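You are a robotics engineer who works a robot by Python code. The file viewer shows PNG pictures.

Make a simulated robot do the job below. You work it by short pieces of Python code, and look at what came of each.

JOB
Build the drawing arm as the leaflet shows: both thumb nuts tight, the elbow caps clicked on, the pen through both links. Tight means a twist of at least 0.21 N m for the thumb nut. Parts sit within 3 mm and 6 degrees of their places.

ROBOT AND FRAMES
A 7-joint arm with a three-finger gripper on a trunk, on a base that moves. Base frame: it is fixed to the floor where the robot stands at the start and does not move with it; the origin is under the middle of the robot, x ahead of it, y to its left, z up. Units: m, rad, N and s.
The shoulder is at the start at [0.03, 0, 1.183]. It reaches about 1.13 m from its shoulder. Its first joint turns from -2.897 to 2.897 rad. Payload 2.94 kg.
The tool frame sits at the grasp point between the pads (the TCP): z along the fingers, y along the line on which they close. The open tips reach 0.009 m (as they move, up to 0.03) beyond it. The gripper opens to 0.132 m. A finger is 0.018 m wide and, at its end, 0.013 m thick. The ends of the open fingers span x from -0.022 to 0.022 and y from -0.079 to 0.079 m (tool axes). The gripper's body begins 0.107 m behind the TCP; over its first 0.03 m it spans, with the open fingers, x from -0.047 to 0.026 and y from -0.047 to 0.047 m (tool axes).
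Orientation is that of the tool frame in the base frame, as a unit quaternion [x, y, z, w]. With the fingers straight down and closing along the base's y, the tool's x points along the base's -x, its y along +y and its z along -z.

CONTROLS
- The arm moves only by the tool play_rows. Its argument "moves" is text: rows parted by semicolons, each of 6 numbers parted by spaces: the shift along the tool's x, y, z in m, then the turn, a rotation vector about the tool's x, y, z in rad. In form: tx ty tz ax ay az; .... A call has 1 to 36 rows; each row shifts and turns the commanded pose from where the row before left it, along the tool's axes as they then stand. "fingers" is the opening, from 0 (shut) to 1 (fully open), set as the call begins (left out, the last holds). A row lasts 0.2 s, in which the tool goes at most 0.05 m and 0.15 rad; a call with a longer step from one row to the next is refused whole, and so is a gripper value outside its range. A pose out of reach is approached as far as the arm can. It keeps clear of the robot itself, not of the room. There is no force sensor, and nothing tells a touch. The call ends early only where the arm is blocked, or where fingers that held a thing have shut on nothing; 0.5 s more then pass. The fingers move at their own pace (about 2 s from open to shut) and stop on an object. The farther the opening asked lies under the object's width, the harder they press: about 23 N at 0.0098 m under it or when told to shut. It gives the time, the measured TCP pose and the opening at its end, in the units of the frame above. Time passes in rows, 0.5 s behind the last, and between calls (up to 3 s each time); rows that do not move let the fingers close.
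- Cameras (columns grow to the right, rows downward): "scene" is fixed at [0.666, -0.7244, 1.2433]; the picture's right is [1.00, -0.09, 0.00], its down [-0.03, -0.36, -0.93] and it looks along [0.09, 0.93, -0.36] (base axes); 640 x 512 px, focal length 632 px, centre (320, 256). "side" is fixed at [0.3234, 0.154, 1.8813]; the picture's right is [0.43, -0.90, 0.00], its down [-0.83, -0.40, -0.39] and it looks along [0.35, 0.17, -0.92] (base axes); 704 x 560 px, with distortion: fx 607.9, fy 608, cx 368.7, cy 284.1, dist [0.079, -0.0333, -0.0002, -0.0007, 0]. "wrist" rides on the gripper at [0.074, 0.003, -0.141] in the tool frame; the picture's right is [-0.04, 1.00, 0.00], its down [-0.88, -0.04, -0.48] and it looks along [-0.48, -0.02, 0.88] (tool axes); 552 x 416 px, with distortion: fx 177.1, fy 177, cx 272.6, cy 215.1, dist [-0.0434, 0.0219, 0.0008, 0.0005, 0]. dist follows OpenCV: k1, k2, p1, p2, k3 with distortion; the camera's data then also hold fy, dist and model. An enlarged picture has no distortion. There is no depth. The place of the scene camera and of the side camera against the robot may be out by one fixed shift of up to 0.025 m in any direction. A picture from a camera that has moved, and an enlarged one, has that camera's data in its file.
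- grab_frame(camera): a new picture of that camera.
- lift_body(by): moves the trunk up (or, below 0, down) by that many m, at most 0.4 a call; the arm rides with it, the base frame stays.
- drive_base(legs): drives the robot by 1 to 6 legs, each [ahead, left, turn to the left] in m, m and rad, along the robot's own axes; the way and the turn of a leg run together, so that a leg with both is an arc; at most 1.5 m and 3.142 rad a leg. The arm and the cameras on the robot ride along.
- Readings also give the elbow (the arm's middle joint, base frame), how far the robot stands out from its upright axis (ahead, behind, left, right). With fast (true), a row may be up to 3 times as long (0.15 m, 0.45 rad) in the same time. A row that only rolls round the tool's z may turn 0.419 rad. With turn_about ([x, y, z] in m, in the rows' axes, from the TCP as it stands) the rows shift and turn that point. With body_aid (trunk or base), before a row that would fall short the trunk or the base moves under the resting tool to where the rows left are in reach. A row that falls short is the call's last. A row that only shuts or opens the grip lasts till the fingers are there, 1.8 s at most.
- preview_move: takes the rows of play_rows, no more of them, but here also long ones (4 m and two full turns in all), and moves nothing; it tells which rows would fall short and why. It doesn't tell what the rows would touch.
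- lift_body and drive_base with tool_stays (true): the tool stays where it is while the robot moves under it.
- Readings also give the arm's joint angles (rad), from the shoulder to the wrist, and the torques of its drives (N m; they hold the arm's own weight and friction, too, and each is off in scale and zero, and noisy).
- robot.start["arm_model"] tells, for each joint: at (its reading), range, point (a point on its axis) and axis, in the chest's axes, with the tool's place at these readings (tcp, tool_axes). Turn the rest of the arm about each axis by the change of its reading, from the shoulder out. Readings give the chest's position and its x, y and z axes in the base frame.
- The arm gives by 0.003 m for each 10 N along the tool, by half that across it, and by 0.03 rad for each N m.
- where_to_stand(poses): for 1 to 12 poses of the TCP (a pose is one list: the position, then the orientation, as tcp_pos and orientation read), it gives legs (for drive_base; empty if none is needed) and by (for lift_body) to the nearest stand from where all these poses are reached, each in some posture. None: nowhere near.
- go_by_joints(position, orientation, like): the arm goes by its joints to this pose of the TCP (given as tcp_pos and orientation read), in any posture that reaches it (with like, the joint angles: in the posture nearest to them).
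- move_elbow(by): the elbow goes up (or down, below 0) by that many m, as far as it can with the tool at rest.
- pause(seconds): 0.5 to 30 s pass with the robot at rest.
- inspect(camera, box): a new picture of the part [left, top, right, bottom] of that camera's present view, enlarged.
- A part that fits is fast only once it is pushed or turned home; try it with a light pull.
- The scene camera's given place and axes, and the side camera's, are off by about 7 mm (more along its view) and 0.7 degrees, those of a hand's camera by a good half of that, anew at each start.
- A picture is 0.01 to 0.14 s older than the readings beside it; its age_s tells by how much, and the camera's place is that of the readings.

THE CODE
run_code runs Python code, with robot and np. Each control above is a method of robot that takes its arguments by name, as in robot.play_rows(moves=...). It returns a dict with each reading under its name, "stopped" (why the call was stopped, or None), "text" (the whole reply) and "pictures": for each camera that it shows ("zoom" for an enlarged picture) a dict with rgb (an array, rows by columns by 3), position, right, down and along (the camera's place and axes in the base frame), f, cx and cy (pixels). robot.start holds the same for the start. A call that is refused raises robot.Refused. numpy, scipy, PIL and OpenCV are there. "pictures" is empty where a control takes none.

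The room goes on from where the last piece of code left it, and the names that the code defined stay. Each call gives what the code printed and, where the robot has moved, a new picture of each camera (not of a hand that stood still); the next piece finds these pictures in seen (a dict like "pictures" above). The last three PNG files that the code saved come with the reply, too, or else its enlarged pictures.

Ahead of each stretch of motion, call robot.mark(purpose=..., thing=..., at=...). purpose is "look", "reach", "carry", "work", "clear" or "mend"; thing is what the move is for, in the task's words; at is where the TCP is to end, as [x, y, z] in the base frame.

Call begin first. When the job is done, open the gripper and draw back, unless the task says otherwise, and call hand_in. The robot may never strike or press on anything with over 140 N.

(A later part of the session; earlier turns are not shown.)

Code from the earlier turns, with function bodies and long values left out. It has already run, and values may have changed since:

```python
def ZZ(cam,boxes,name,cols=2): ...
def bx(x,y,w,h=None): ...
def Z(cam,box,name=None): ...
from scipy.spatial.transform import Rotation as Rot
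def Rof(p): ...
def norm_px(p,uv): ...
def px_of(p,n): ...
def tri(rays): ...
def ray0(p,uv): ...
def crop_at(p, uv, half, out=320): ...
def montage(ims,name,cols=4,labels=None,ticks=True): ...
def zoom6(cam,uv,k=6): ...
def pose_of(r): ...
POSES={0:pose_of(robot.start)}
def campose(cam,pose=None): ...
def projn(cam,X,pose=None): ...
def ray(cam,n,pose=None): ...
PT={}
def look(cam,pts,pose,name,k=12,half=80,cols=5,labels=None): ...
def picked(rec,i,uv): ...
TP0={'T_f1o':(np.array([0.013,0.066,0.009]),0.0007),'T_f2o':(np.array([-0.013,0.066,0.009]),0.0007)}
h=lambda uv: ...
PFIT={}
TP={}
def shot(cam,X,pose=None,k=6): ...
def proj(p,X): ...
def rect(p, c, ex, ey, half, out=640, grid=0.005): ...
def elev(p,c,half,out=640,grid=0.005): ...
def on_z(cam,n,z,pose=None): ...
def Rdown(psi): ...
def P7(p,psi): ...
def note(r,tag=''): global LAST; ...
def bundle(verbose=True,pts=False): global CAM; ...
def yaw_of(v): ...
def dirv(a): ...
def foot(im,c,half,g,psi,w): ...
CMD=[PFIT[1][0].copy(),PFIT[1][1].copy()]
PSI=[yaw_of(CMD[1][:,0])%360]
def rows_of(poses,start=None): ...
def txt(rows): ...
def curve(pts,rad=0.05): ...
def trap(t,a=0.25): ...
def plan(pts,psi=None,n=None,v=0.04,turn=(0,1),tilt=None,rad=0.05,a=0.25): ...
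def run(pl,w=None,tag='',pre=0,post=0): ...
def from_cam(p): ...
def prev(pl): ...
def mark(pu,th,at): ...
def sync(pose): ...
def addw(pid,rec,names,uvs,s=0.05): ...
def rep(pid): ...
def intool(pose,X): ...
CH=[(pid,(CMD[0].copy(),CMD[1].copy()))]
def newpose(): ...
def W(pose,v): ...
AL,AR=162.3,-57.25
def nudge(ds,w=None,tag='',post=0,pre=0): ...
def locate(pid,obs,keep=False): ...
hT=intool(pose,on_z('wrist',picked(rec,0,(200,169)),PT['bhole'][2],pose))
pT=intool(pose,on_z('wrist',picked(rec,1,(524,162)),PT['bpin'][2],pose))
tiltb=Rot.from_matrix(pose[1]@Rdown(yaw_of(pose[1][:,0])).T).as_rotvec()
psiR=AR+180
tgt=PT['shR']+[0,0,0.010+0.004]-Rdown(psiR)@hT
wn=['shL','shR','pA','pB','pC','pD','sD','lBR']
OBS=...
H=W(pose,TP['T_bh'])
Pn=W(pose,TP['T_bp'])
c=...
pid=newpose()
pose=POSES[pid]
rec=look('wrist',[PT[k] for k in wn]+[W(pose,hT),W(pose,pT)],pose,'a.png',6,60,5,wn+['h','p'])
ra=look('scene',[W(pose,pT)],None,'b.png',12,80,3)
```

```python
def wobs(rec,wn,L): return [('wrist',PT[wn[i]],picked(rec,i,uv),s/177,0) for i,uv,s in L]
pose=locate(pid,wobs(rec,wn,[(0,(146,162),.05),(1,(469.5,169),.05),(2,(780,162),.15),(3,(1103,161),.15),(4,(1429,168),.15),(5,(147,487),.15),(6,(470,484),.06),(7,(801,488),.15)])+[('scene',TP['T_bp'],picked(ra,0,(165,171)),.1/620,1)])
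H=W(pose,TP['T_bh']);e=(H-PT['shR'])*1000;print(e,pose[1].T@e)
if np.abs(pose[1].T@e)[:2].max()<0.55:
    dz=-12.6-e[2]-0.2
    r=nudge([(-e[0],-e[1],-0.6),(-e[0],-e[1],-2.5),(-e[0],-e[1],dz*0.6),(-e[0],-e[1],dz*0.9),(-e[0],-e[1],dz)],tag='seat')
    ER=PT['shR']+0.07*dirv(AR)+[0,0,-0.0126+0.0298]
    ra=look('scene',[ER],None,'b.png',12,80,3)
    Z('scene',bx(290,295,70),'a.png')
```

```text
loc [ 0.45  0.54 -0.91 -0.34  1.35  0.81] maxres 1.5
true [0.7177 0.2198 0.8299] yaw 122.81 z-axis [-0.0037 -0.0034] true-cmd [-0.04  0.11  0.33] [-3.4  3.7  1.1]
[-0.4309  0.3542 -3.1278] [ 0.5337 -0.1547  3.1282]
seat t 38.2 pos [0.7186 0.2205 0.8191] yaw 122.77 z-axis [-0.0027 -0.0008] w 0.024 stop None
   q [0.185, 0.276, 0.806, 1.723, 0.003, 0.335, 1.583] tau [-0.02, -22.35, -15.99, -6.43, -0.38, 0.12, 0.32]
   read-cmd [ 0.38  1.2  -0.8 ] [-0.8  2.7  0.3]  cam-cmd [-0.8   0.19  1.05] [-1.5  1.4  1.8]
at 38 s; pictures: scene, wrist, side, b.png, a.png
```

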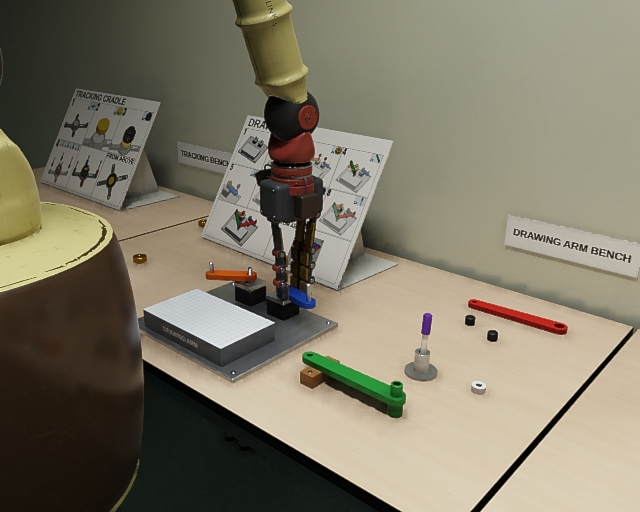

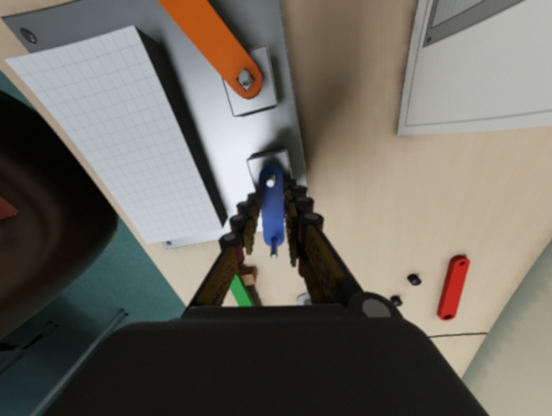

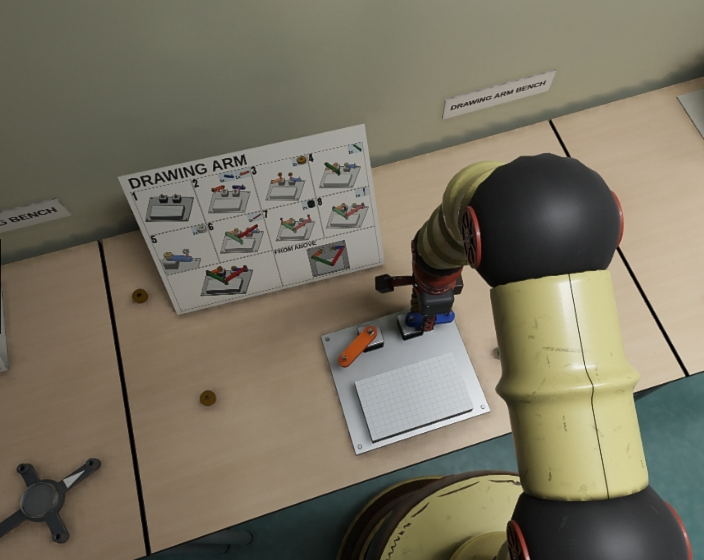

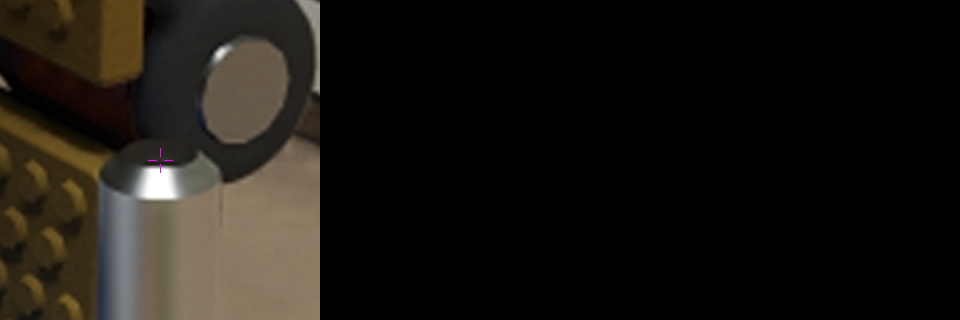

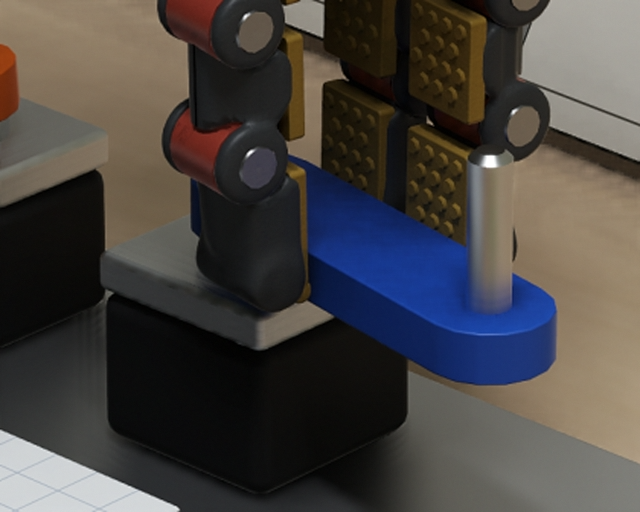

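```python
mark('clear','blue crank',CMD[0])
r=nudge([(0,0,0)],0.042,'open')
sync((CMD[0]+np.array([0.6,0,0.2])/1000,Rot.from_rotvec([-0.0027,0.003,0.0003]).as_matrix()@CMD[1]));CH=[]
g=PT['nut1'].copy();g[2]=0.797;c=CMD[0]
mark('reach','thumb nut',g)
r=run(plan([[c[0],c[1],0.90],[g[0],g[1],0.885],g],270,turn=(0.13,0.95),rad=0.04),None,'pre-nut1')
pid=newpose();pose=POSES[pid]
wn=['nut1','pA','pB','shL','nut2']
rec=look('wrist',[PT[k] for k in wn],pose,'a.png',6,60,5,wn)
Z('scene',bx(290,295,70),'b.png');None
```

```text
open t 39.2 pos [0.7176 0.2191 0.8187] yaw 122.77 z-axis [-0.0027 -0.0008] w 0.0425 stop None
   q [0.187, 0.278, 0.808, 1.723, 0.007, 0.332, 1.58] tau [1.03, -24.62, -18.28, -8.19, -0.36, 0.03, 0.13]
   read-cmd [-0.62 -0.2  -1.2 ] [-0.8  2.7  0.3]  cam-cmd [-1.88 -0.1  -1.15] [-0.1  1.6 -0.6]
pre-nut1 t 44.7 pos [0.4205 0.522  0.7962] yaw -89.84 z-axis [ 0.0042 -0.0014] w 0.0425 stop None
   q [-0.651, 0.506, 0.705, 1.463, -0.009, 0.464, -0.143] tau [0.22, -30.34, -19.61, -8.84, -0.32, -0.04, 0.25]
   read-cmd [-0.46  1.5  -0.8 ] [-1.4 -4.2  2.8]  cam-cmd [-0.32 -0.22 -0.45] [-1.  -5.7  3.5]
at 45 s; pictures: scene, wrist, side, a.png, b.png
```

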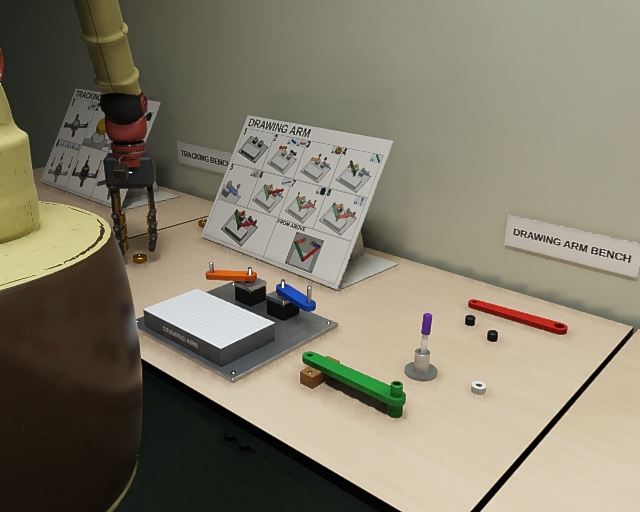

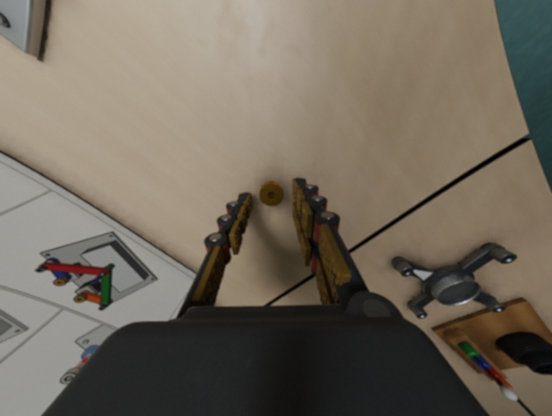

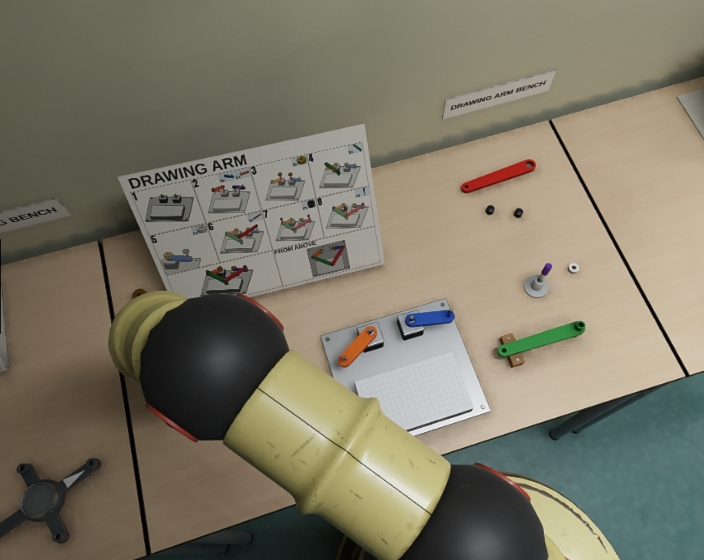

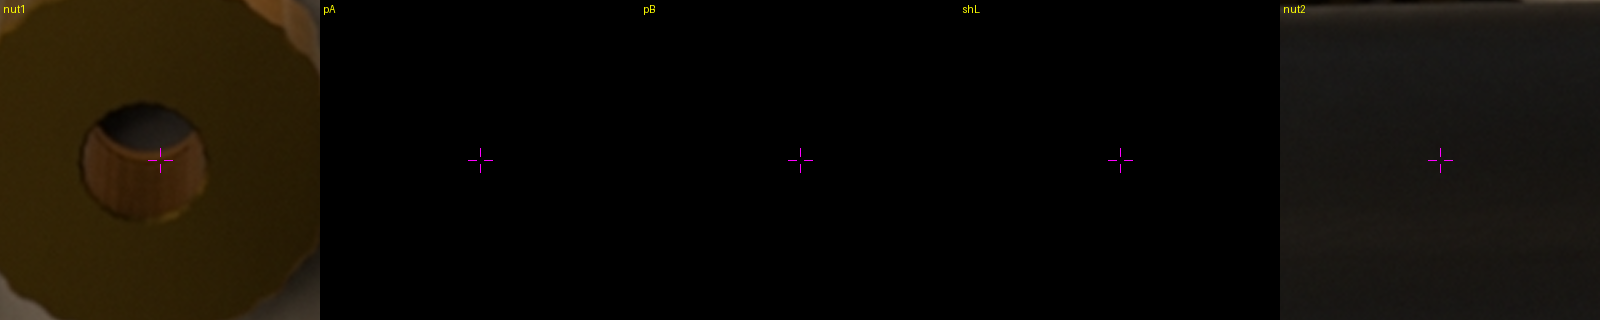

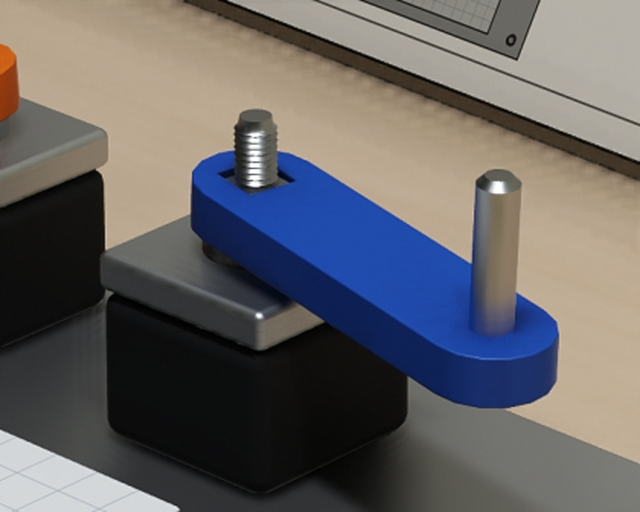

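```python
pose=locate(pid,wobs(rec,wn,[(0,(143,163),.05)]))
e=pose[0]-CMD[0]
g=PT['nut1']-Rdown(270)@np.array([0,0.0004,0]);g[2]=PT['nut1'][2]-0.014+0.033
mark('reach','thumb nut',g)
r=run(plan([g-e],n=4,tilt=[0,0.002,0]),None,'down')
r=nudge([(0,0,0)],0.016,'grip')
pid=newpose();pose=POSES[pid]
rec=look('wrist',[PT['nut1']],pose,'a.png',6,110,5)
Z('scene',bx(139,250,53),'b.png');None
```

```text
loc [-1.2  -0.14 -0.1  -0.01  0.1   0.  ] maxres 0.1
true [0.4194 0.5201 0.7964] yaw -89.80 z-axis [ 0.0056 -0.001 ] true-cmd [-1.52 -0.36 -0.55] [-1.  -5.6  3.5]
down t 45.7 pos [0.4227 0.5223 0.7709] yaw -89.84 z-axis [ 0.0028 -0.0028] w 0.0425 stop None
   q [-0.648, 0.557, 0.716, 1.431, -0.007, 0.435, -0.147] tau [-0.29, -30.13, -19.04, -9.11, -0.28, -0.02, 0.23]
   read-cmd [-0.18  1.44 -2.22] [-2.8 -4.8  2.8]  cam-cmd [-1.86 -0.18 -1.79] [-3.8 -5.9  4.4]
grip t 46.7 pos [0.4224 0.5225 0.7708] yaw -89.92 z-axis [ 0.0028 -0.0028] w 0.0267 stop None
   q [-0.648, 0.557, 0.716, 1.431, -0.009, 0.436, -0.145] tau [0.41, -30.65, -19.55, -8.92, -0.27, 0.03, 0.15]
   read-cmd [-0.48  1.64 -2.32] [-2.8 -4.8  1.4]  cam-cmd [-2.12  0.06 -1.87] [-4.9 -6.1  4.3]
at 47 s; pictures: scene, wrist, side, a.png, b.png
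```

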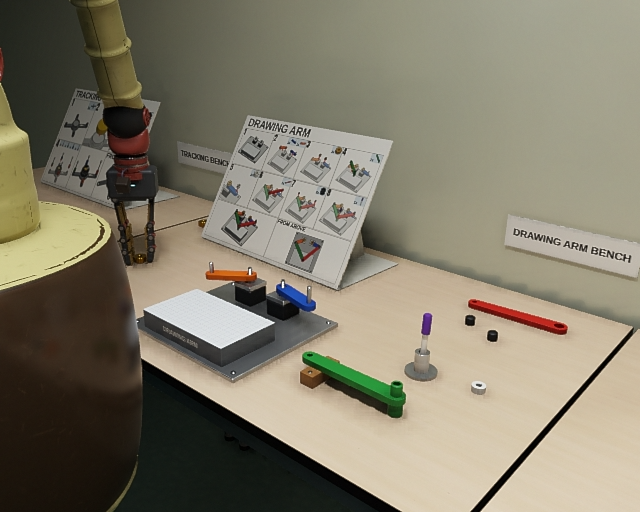

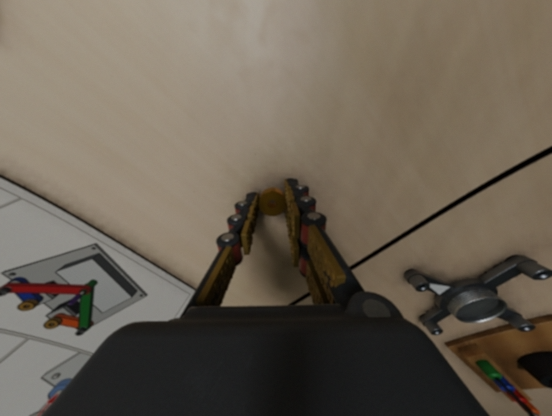

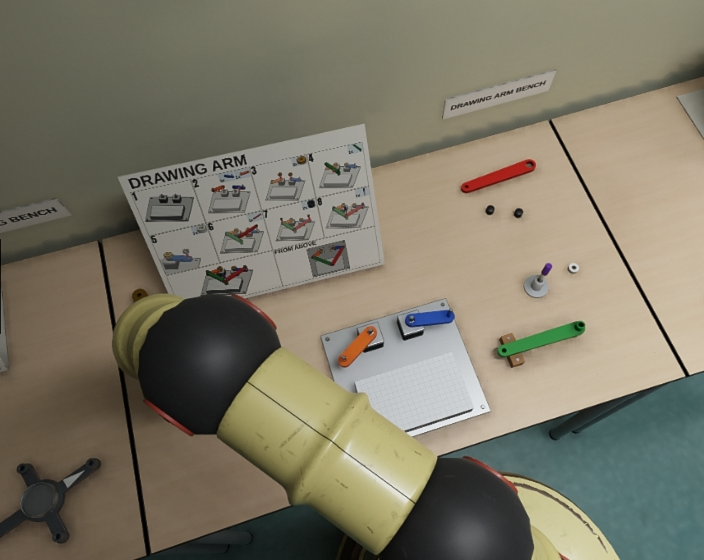

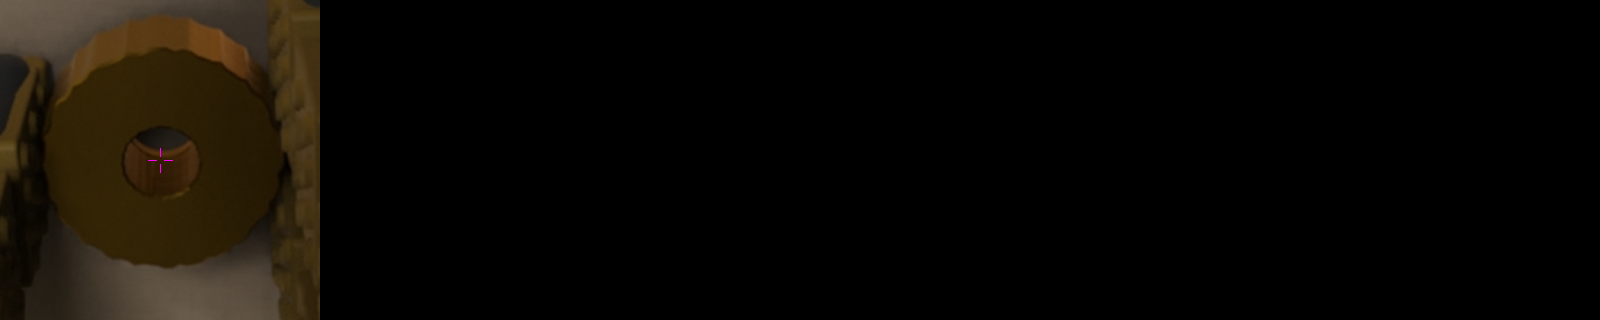

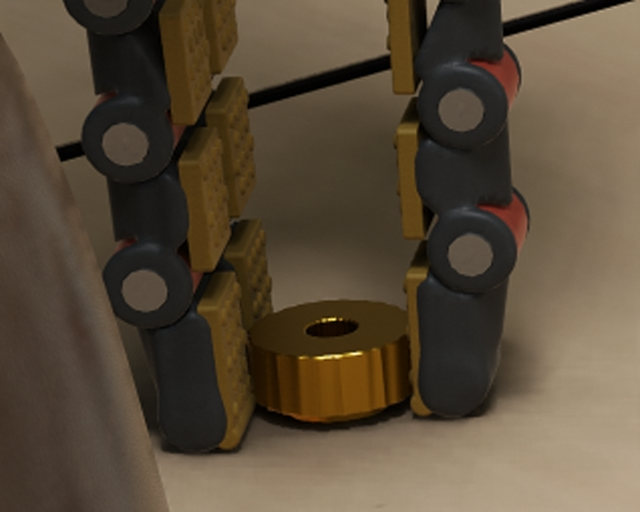

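```python
nT=intool(pose,on_z('wrist',picked(rec,0,(161,162.5)),PT['nut1'][2],pose));print(nT*1000)
psi=392
tgt=PT['shL']+[0,0,0.014+0.004]-Rdown(psi)@nT;c=CMD[0]
mark('carry','thumb nut',tgt)
pl=plan([[c[0],c[1],0.88],[tgt[0],tgt[1],0.89],tgt],psi,turn=(0.05,0.92),rad=0.04);prev(pl)
r=run(pl,None,'over-shL')
pid=newpose();pose=POSES[pid]
wn=['shR','pA','pB','pC','pD','sC','sD','lBR']
rec=look('wrist',[PT[k] for k in wn]+[W(pose,nT)],pose,'a.png',6,60,5,wn+['n'])
Z('scene',bx(250,258,53),'b.png');None
```

```text
[ 0.0177 -0.0249 17.6861]
20 rows 0.02927154199755698 0.13906103874045492
every row is in reach
over-shL t 51.1 pos [0.6485 0.2997 0.8457] yaw 32.16 z-axis [ 0.0025 -0.0014] w 0.0267 stop None
   q [-0.045, 0.222, 0.777, 1.765, -0.009, 0.372, -2.875] tau [0.22, -23.8, -18.91, -8.16, -0.34, 0.06, 0.28]
   read-cmd [-0.97  1.14 -1.75] [-1.4 -2.5  2.8]  cam-cmd [-1.49 -0.67  1.26] [-1.8 -2.4 -0.1]
at 51 s; pictures: scene, wrist, side, a.png, b.png
```

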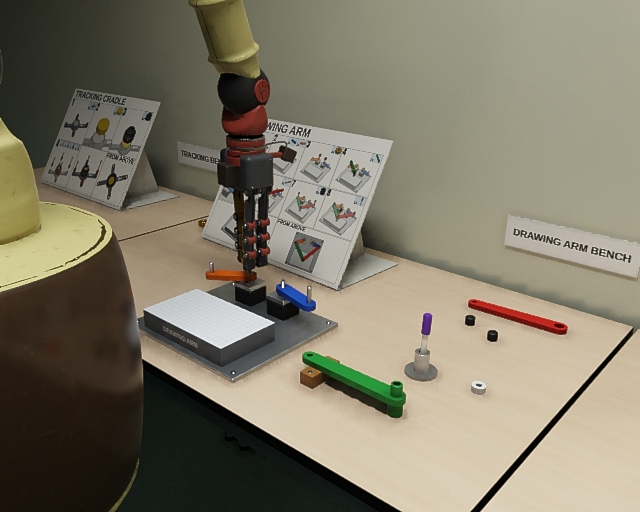

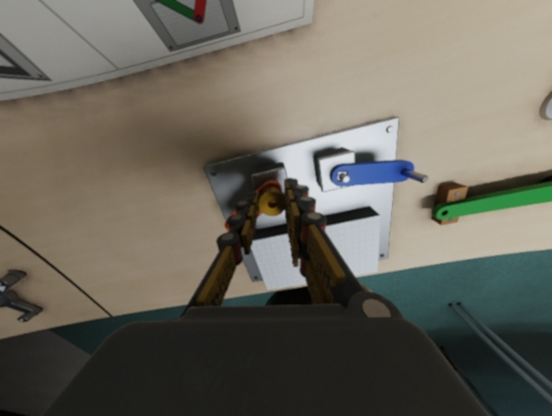

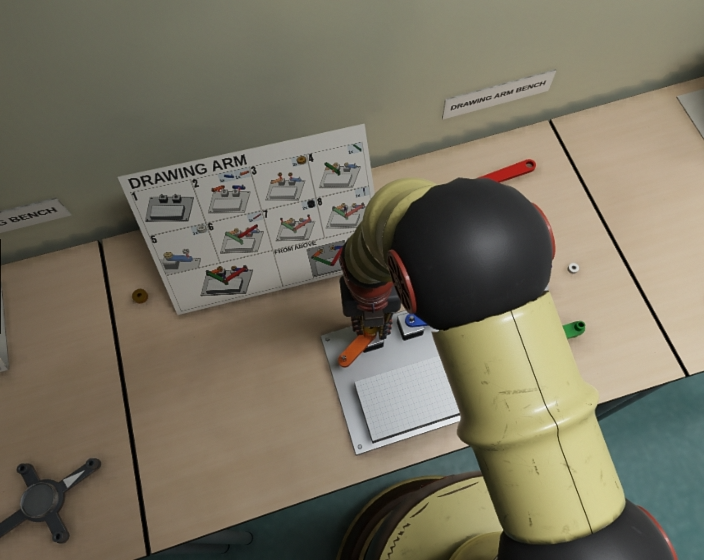

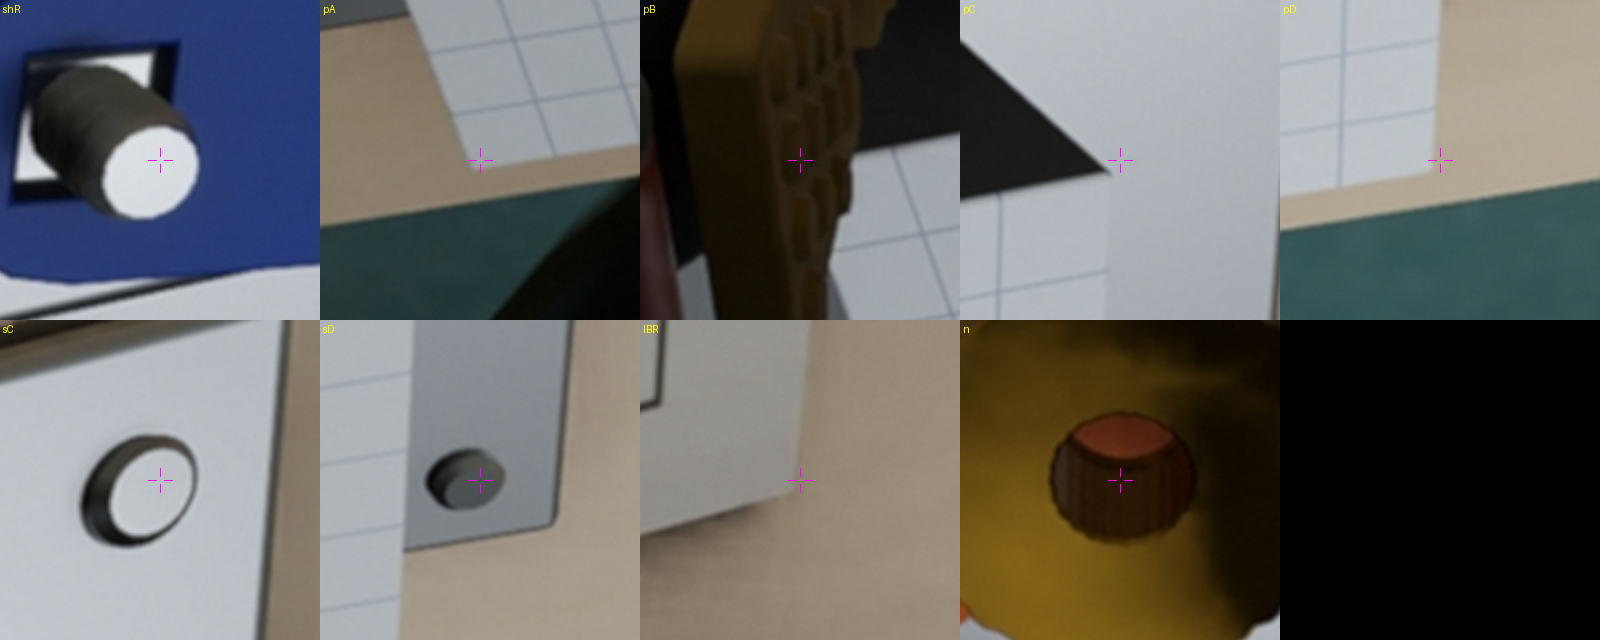

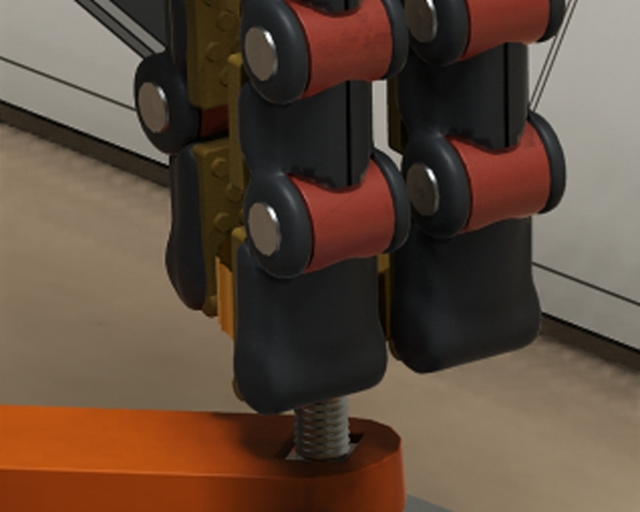

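```python
pose=locate(pid,wobs(rec,wn,[(0,(151,172),.05),(1,(472,171),.15),(3,(1113,174),.15),(4,(1432,171),.15),(5,(151,492),.05),(6,(471,484),.08),(7,(796,491),.15)]))
nT=intool(pose,on_z('wrist',picked(rec,8,(1123,477.5)),W(pose,nT)[2],pose));print(nT*1000)
e=(W(pose,nT+[0,0,0.014])-PT['shL'])*1000;print(e)
AM=robot.start['arm_model']
def jac(r):
    q=np.array(r['joint angles']);R=np.eye(3);t=np.zeros(3);A=[];P=[]
    for i in range(7):
        a=R@np.array(AM['axis'][i]);p=R@np.array(AM['point'][i])+t;A.append(a);P.append(p)
        Q=Rot.from_rotvec(a*(q[i]-AM['at'][i])).as_matrix();R=Q@R;t=Q@(t-p)+p
    tcp=R@np.array(AM['tcp'])+t;C=np.array(r['chest axes']).T
    return np.array([np.r_[C@np.cross(a,tcp-p),C@a] for a,p in zip(A,P)])
def force(r,r0):
    d=np.array(r['joint torques'])-np.array(r0['joint torques']);s=np.array([.5,.6,.5,.35,.1,.1,.06])
    F=np.linalg.lstsq(jac(r)[:4,:3]/s[:4,None],d[:4]/s[:4],rcond=None)[0]
    F2=np.linalg.lstsq(jac(r)[:6,:3]/s[:6,None],d[:6]/s[:6],rcond=None)[0]
    print('   force on the world',np.round(F2,1),'(big joints only',np.round(F,1),') twist %.2f'%d[6]);return F2
rfree=LAST
r=nudge([(-e[0],-e[1],-1),(-e[0],-e[1],-e[2]+1),(-e[0],-e[1],-e[2]-1.5),(-e[0],-e[1],-e[2]-4)],tag='set');force(r,rfree)
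pid=newpose();pose=POSES[pid]
rec=look('wrist',[PT[k] for k in wn]+[W(pose,nT)],pose,'a.png',6,60,5,wn+['n'])
```

```text
loc [ 0.81 -0.17 -0.45 -0.99 -0.66  1.29] maxres 2.7
true [0.6488 0.2977 0.8483] yaw 32.07 z-axis [ 0.003  -0.0027] true-cmd [-0.68 -0.84  0.81] [-2.7 -3.   1.2]
[ 0.1819  0.1725 17.6871]
[-0.3411 -1.0114  4.8138]
set t 52.3 pos [0.6486 0.3008 0.8377] yaw 32.16 z-axis [ 0.005  -0.0027] w 0.0267 stop None
   q [-0.051, 0.241, 0.785, 1.752, -0.014, 0.356, -2.864] tau [-1.06, -23.69, -17.88, -7.96, 0.0, 0.14, 0.13]
   read-cmd [-1.21  1.23 -0.94] [-2.7 -4.9  2.8]  cam-cmd [-2.    0.2  -0.84] [-2.8 -4.8 -0.6]
   force on the world [-2.6  2.  -0.9] (big joints only [-2.2  1.8 -1.1] ) twist -0.15
at 52 s; pictures: scene, wrist, side, a.png
```

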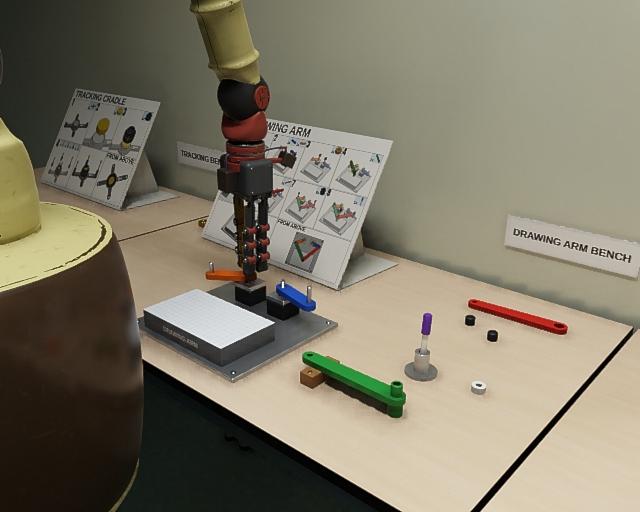

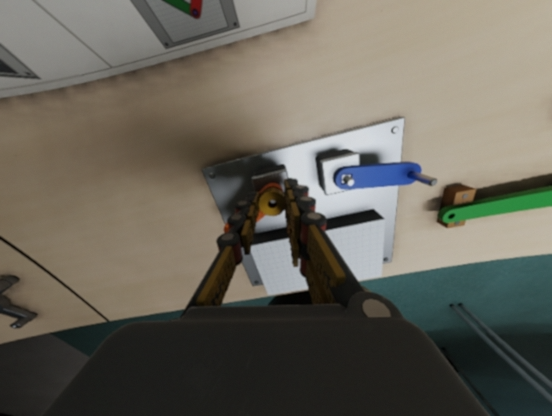

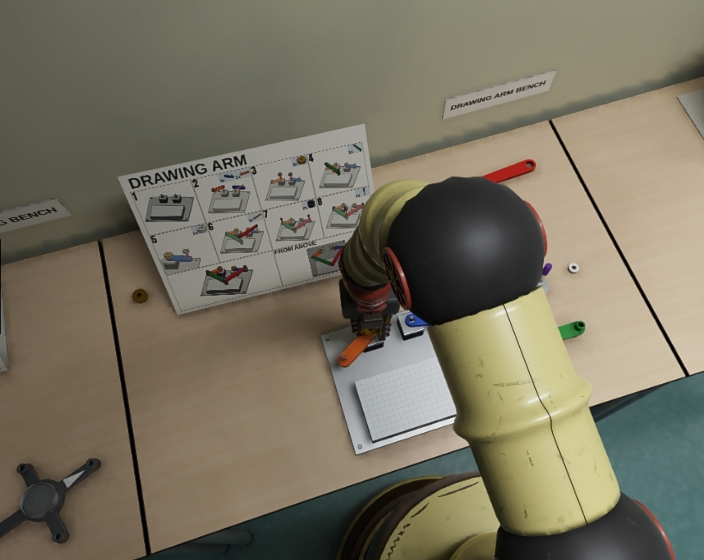

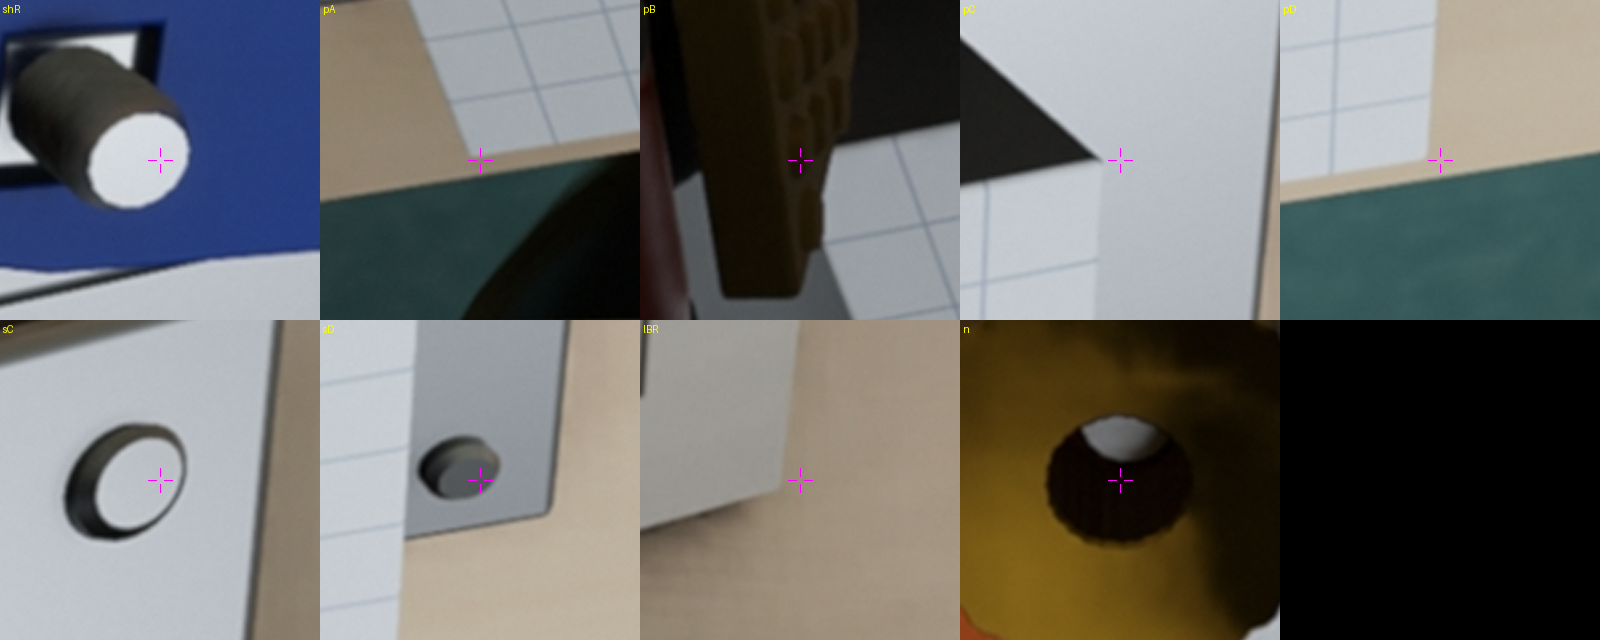

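```python
pose=locate(pid,wobs(rec,wn,[(0,(139,160.5),.05),(1,(470,157),.15),(3,(1103,159),.15),(4,(1427,160),.15),(5,(139,483),.05),(6,(465,473),.08),(7,(781,489),.15)]))
e=(W(pose,nT+[0,0,0.014])-PT['shL'])*1000;print(e)
r=nudge([(-e[0]*0.7,-e[1]*0.7,-1.5),(-e[0]*0.7,-e[1]*0.7,-3)],tag='set');F=force(r,rfree)
if F[2]>-3:
    r=nudge([(0,0,-1.3),(0,0,-2.5)],tag='set');F=force(r,rfree)
pid=newpose();pose=POSES[pid]
rec=look('wrist',[PT[k] for k in wn]+[W(pose,nT)],pose,'a.png',6,60,5,wn+['n'])
Z('scene',bx(245,265,64),'b.png');None
```

```text
loc [ 0.7  -0.74  0.58 -1.09 -0.03  0.  ] maxres 2.5
true [0.6485 0.299  0.8384] yaw 31.97 z-axis [ 0.0049 -0.0039] true-cmd [-1.29 -0.54 -0.26] [-3.9 -4.9 -0.6]
[-0.5534  0.2686 -5.0752]
set t 52.8 pos [0.6509 0.3002 0.8353] yaw 32.16 z-axis [ 0.0025 -0.0014] w 0.0267 stop None
   q [-0.047, 0.246, 0.787, 1.751, -0.01, 0.353, -2.869] tau [-1.34, -23.91, -18.14, -8.01, -0.19, -0.17, 0.2]
   read-cmd [ 0.7   0.82 -0.34] [-1.4 -2.5  2.8]  cam-cmd [-1.63 -1.23 -0.23] [-3.4 -1.9  1.5]
   force on the world [-1.4  2.2 -1.9] (big joints only [-2.7  2.2 -0.5] ) twist -0.08
set t 53.3 pos [0.6509 0.3002 0.8352] yaw 31.94 z-axis [ 0.0055 -0.0047] w 0.0267 stop None
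   q [-0.051, 0.25, 0.787, 1.747, -0.021, 0.354, -2.857] tau [-0.63, -20.66, -16.66, -8.41, -0.1, -0.73, 0.18]
   read-cmd [0.7  0.82 2.06] [-4.7 -5.5 -1.1]  cam-cmd [-0.78 -0.06  2.03] [-3.9 -5.9  0.9]
   force on the world [ 0.4  3.7 -9.4] (big joints only [ 0.7  3.5 -9.6] ) twist -0.10
at 53 s; pictures: scene, wrist, side, a.png, b.png
```

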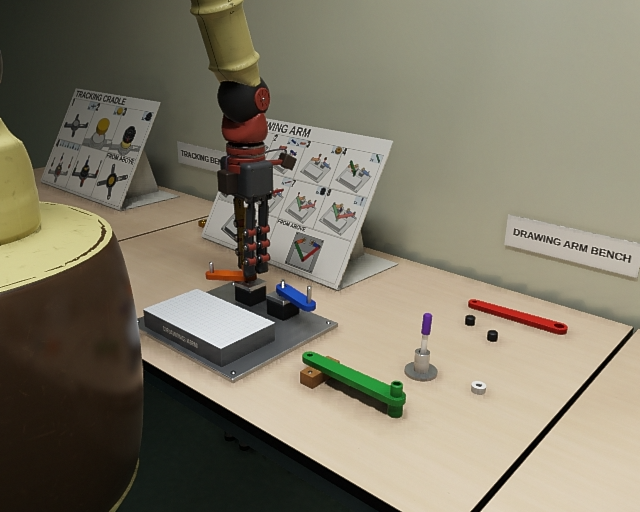

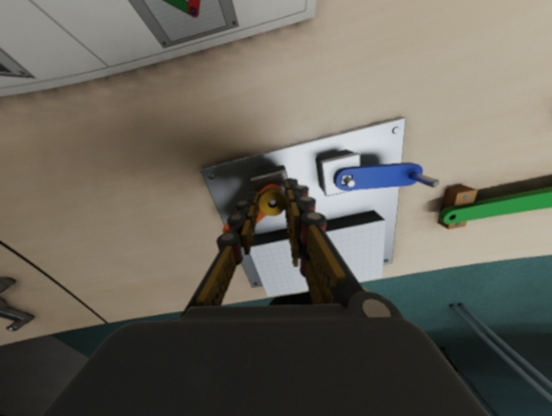

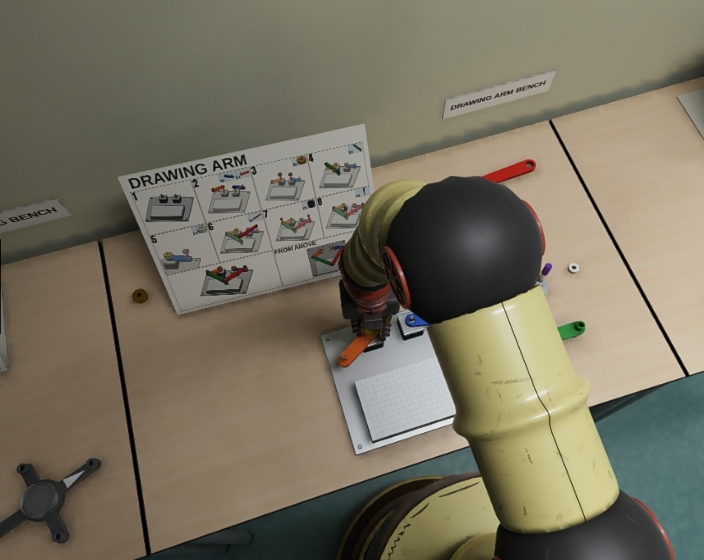

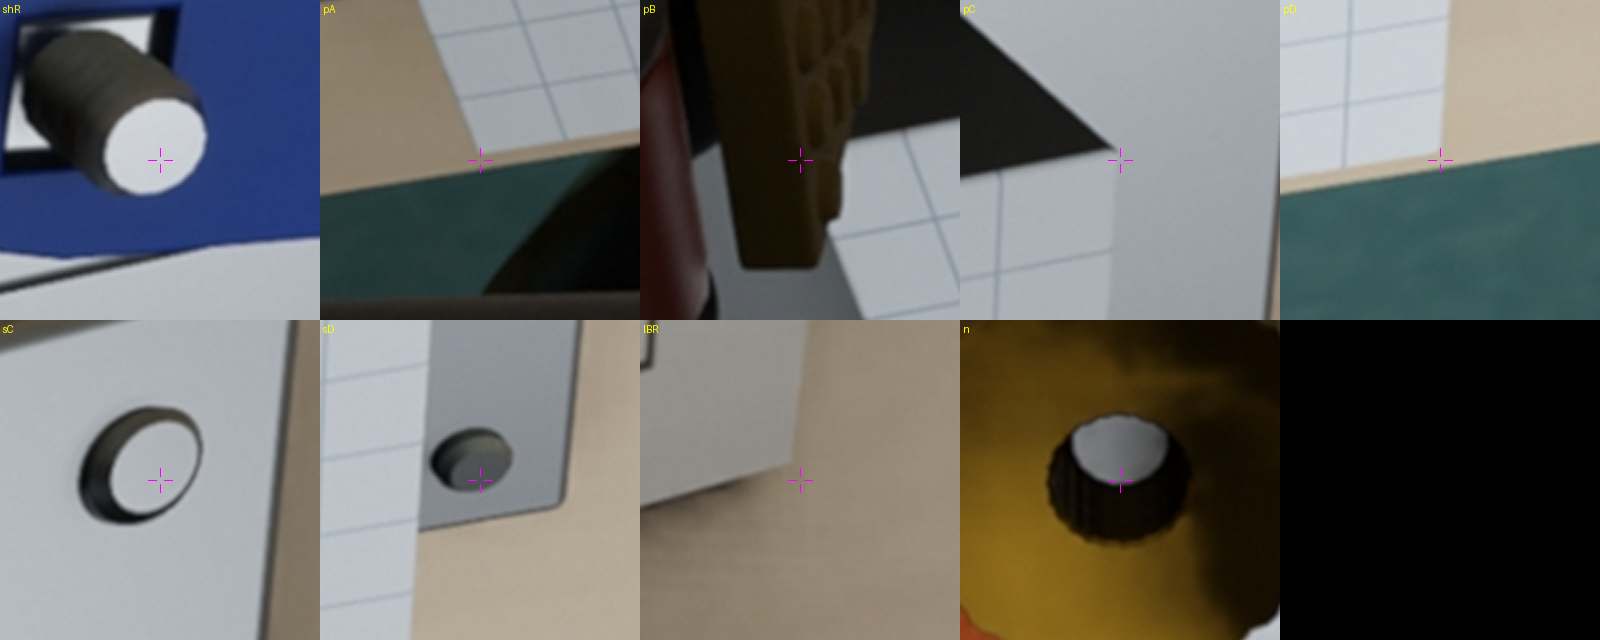

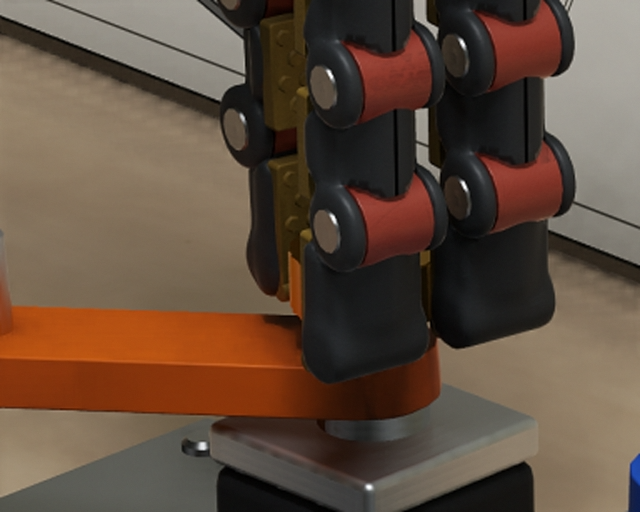

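```python
pose=locate(pid,wobs(rec,wn,[(0,(155.5,146),.05),(1,(480,155),.15),(3,(1118,148),.15),(4,(1441,152),.15),(5,(155,467),.05),(6,(478,465),.08),(7,(791,463),.15)]))
e=(W(pose,nT+[0,0,0.014])-PT['shL'])*1000;print(e)
def roll(deg,w=None,tag='roll',step=0.41,pre=0):
    # deg>0: clockwise from above
    a=np.radians(deg);n=int(np.ceil(abs(a)/step))+1;ws=np.ones(n);ws[0]=ws[-1]=0.5;cs=np.cumsum(ws)/ws.sum()*a
    c=CMD[0].copy();R_=CMD[1].copy()
    return run(([(c,R_@Rot.from_rotvec([0,0,t]).as_matrix()) for t in cs],PSI[0]-deg),w,tag,pre=pre)
def txt(rows): return '; '.join(' '.join('0' if abs(v)<5e-7 else '%.6f'%v for v in r) for r in rows)
mark('work','thumb nut',CMD[0])
r=roll(330);force(r,rfree)
pid=newpose();pose=POSES[pid]
rec=look('wrist',[PT[k] for k in wn]+[W(pose,nT)],pose,'a.png',6,60,5,wn+['n'])
Z('scene',bx(245,265,64),'b.png');None
```

```text
loc [-0.46 -0.51  0.32 -1.3  -0.02 -1.37] maxres 3.5
true [0.649  0.2988 0.8355] yaw 31.97 z-axis [ 0.0059 -0.0052] true-cmd [-1.23 -0.57  2.35] [-5.2 -5.9 -0.5]
[-0.0716  0.0057 -7.9659]
roll t 56.9 pos [0.6496 0.2992 0.833 ] yaw 62.26 z-axis [ 0.0021 -0.0034] w 0.0267 stop None
   q [-0.047, 0.253, 0.791, 1.744, -0.01, 0.353, 2.883] tau [-1.87, -22.9, -17.19, -8.31, 0.32, -0.55, 0.15]
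   read-cmd [-0.6  -0.18 -0.14] [-3.4 -2.1  4.6]  cam-cmd [-1.    0.37  0.61] [-2.9 -3.8  5.5]
   force on the world [-2.9  5.5 -5.7] (big joints only [-2.6  4.  -4.4] ) twist -0.13
at 57 s; pictures: scene, wrist, side, a.png, b.png
```

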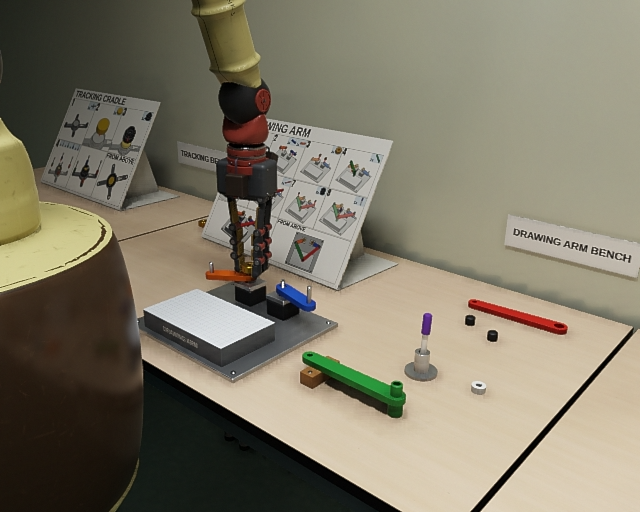

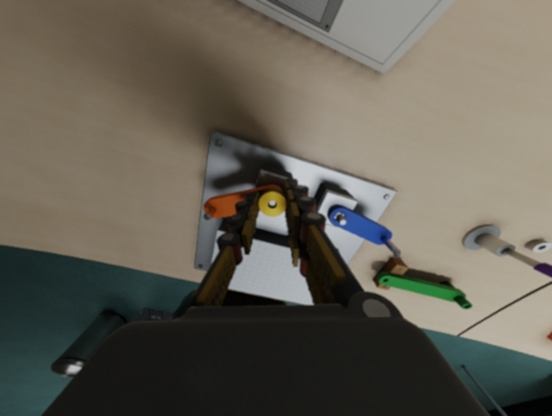

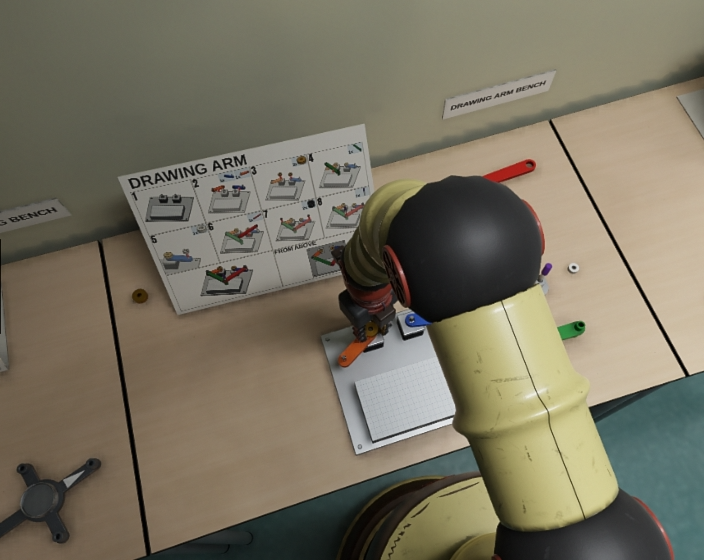

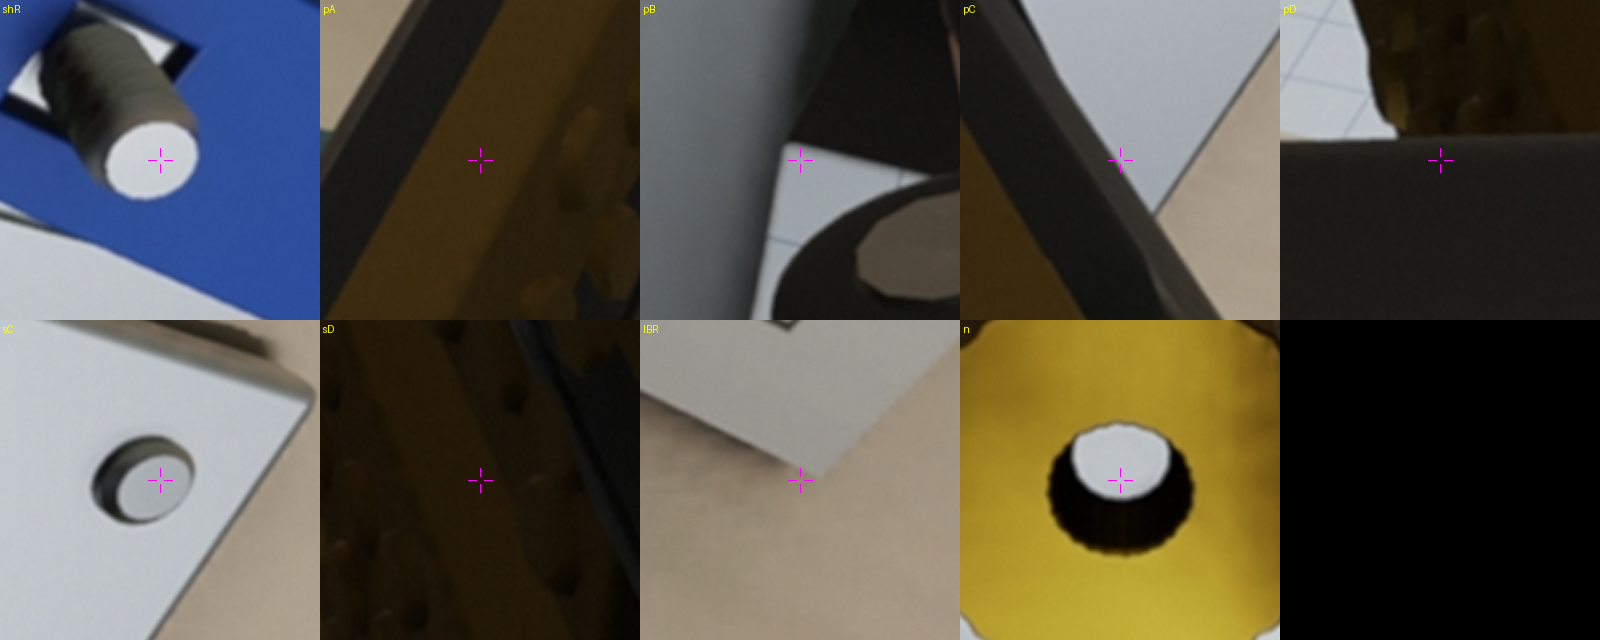

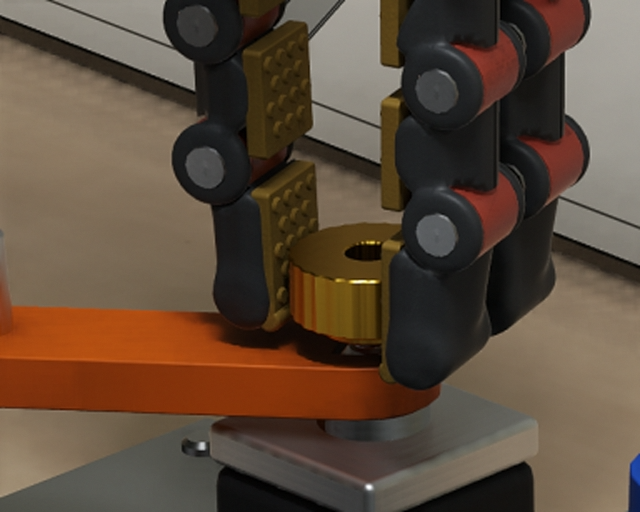

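```python
def zon(cam,n,X):
    o,d=ray(cam,n);s=((X-o)[:2]@d[:2])/(d[:2]@d[:2]);Y=o+s*d;return Y[2],np.cross(d[:2]/np.linalg.norm(d[:2]),(Y-X)[:2])
p=Z('scene',bx(245,265,64));zn=zon('scene',norm_px(p,(366,249.5))[0],PT['shL'])[0];print('nut top over tip',(zn-PT['shL'][2])*1000,'cmd z-nut',CMD[0][2]-zn)
def roll(deg,w=None,tag='roll',step=0.41,pre=0,d=(0,0,0)):
    a=np.radians(deg);n=int(np.ceil(abs(a)/step))+1;ws=np.ones(n);ws[0]=ws[-1]=0.5;cs=np.cumsum(ws)/ws.sum()
    c=CMD[0].copy();R_=CMD[1].copy();d=np.array(d)/1000;Rz=lambda t:R_@Rot.from_rotvec([0,0,t*a]).as_matrix()
    try: return run(([(c+d*t,Rz(t)) for t in cs],PSI[0]-deg),w,tag,pre=pre)
    except robot.Refused as ex:
        print('refused:',ex)
        f=0.14/abs(a);n=int(np.ceil((abs(a)-0.28)/step));cs=np.r_[f,f+(1-2*f)*np.arange(1,n+1)/n,1]
        return run(([(c+d*(1 if t==1 else 0.6),Rz(t)) for t in cs],PSI[0]-deg),w,tag,pre=pre)
mark('work','thumb nut',CMD[0])
r=roll(-330,0.038,'back',pre=1,d=(0.4,-0.6,(zn+0.019-CMD[0][2])*1000));rfree=r
pid=newpose();pose=POSES[pid]
rec=look('wrist',[np.r_[PT['shL'][:2],zn],W(pose,[0,0.2,0.019])],pose,'a.png',6,120,5)
Z('scene',bx(245,265,64),'b.png');None
```

```text
nut top over tip 5.7141341199042905 cmd z-nut 0.015658163008463455
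back t 61.1 pos [0.65   0.3005 0.8357] yaw 32.27 z-axis [0.0014 0.0025] w 0.0375 stop None
   q [-0.045, 0.244, 0.785, 1.754, 0.003, 0.349, -2.89] tau [0.16, -23.72, -17.67, -7.65, -0.34, 0.01, 0.28]
   read-cmd [-0.6   1.72 -0.78] [ 2.5 -1.4  4.7]  cam-cmd [-3.43  0.94 -0.19] [ 3.5 -2.9  3.1]
at 61 s; pictures: scene, wrist, side, a.png, b.png
```

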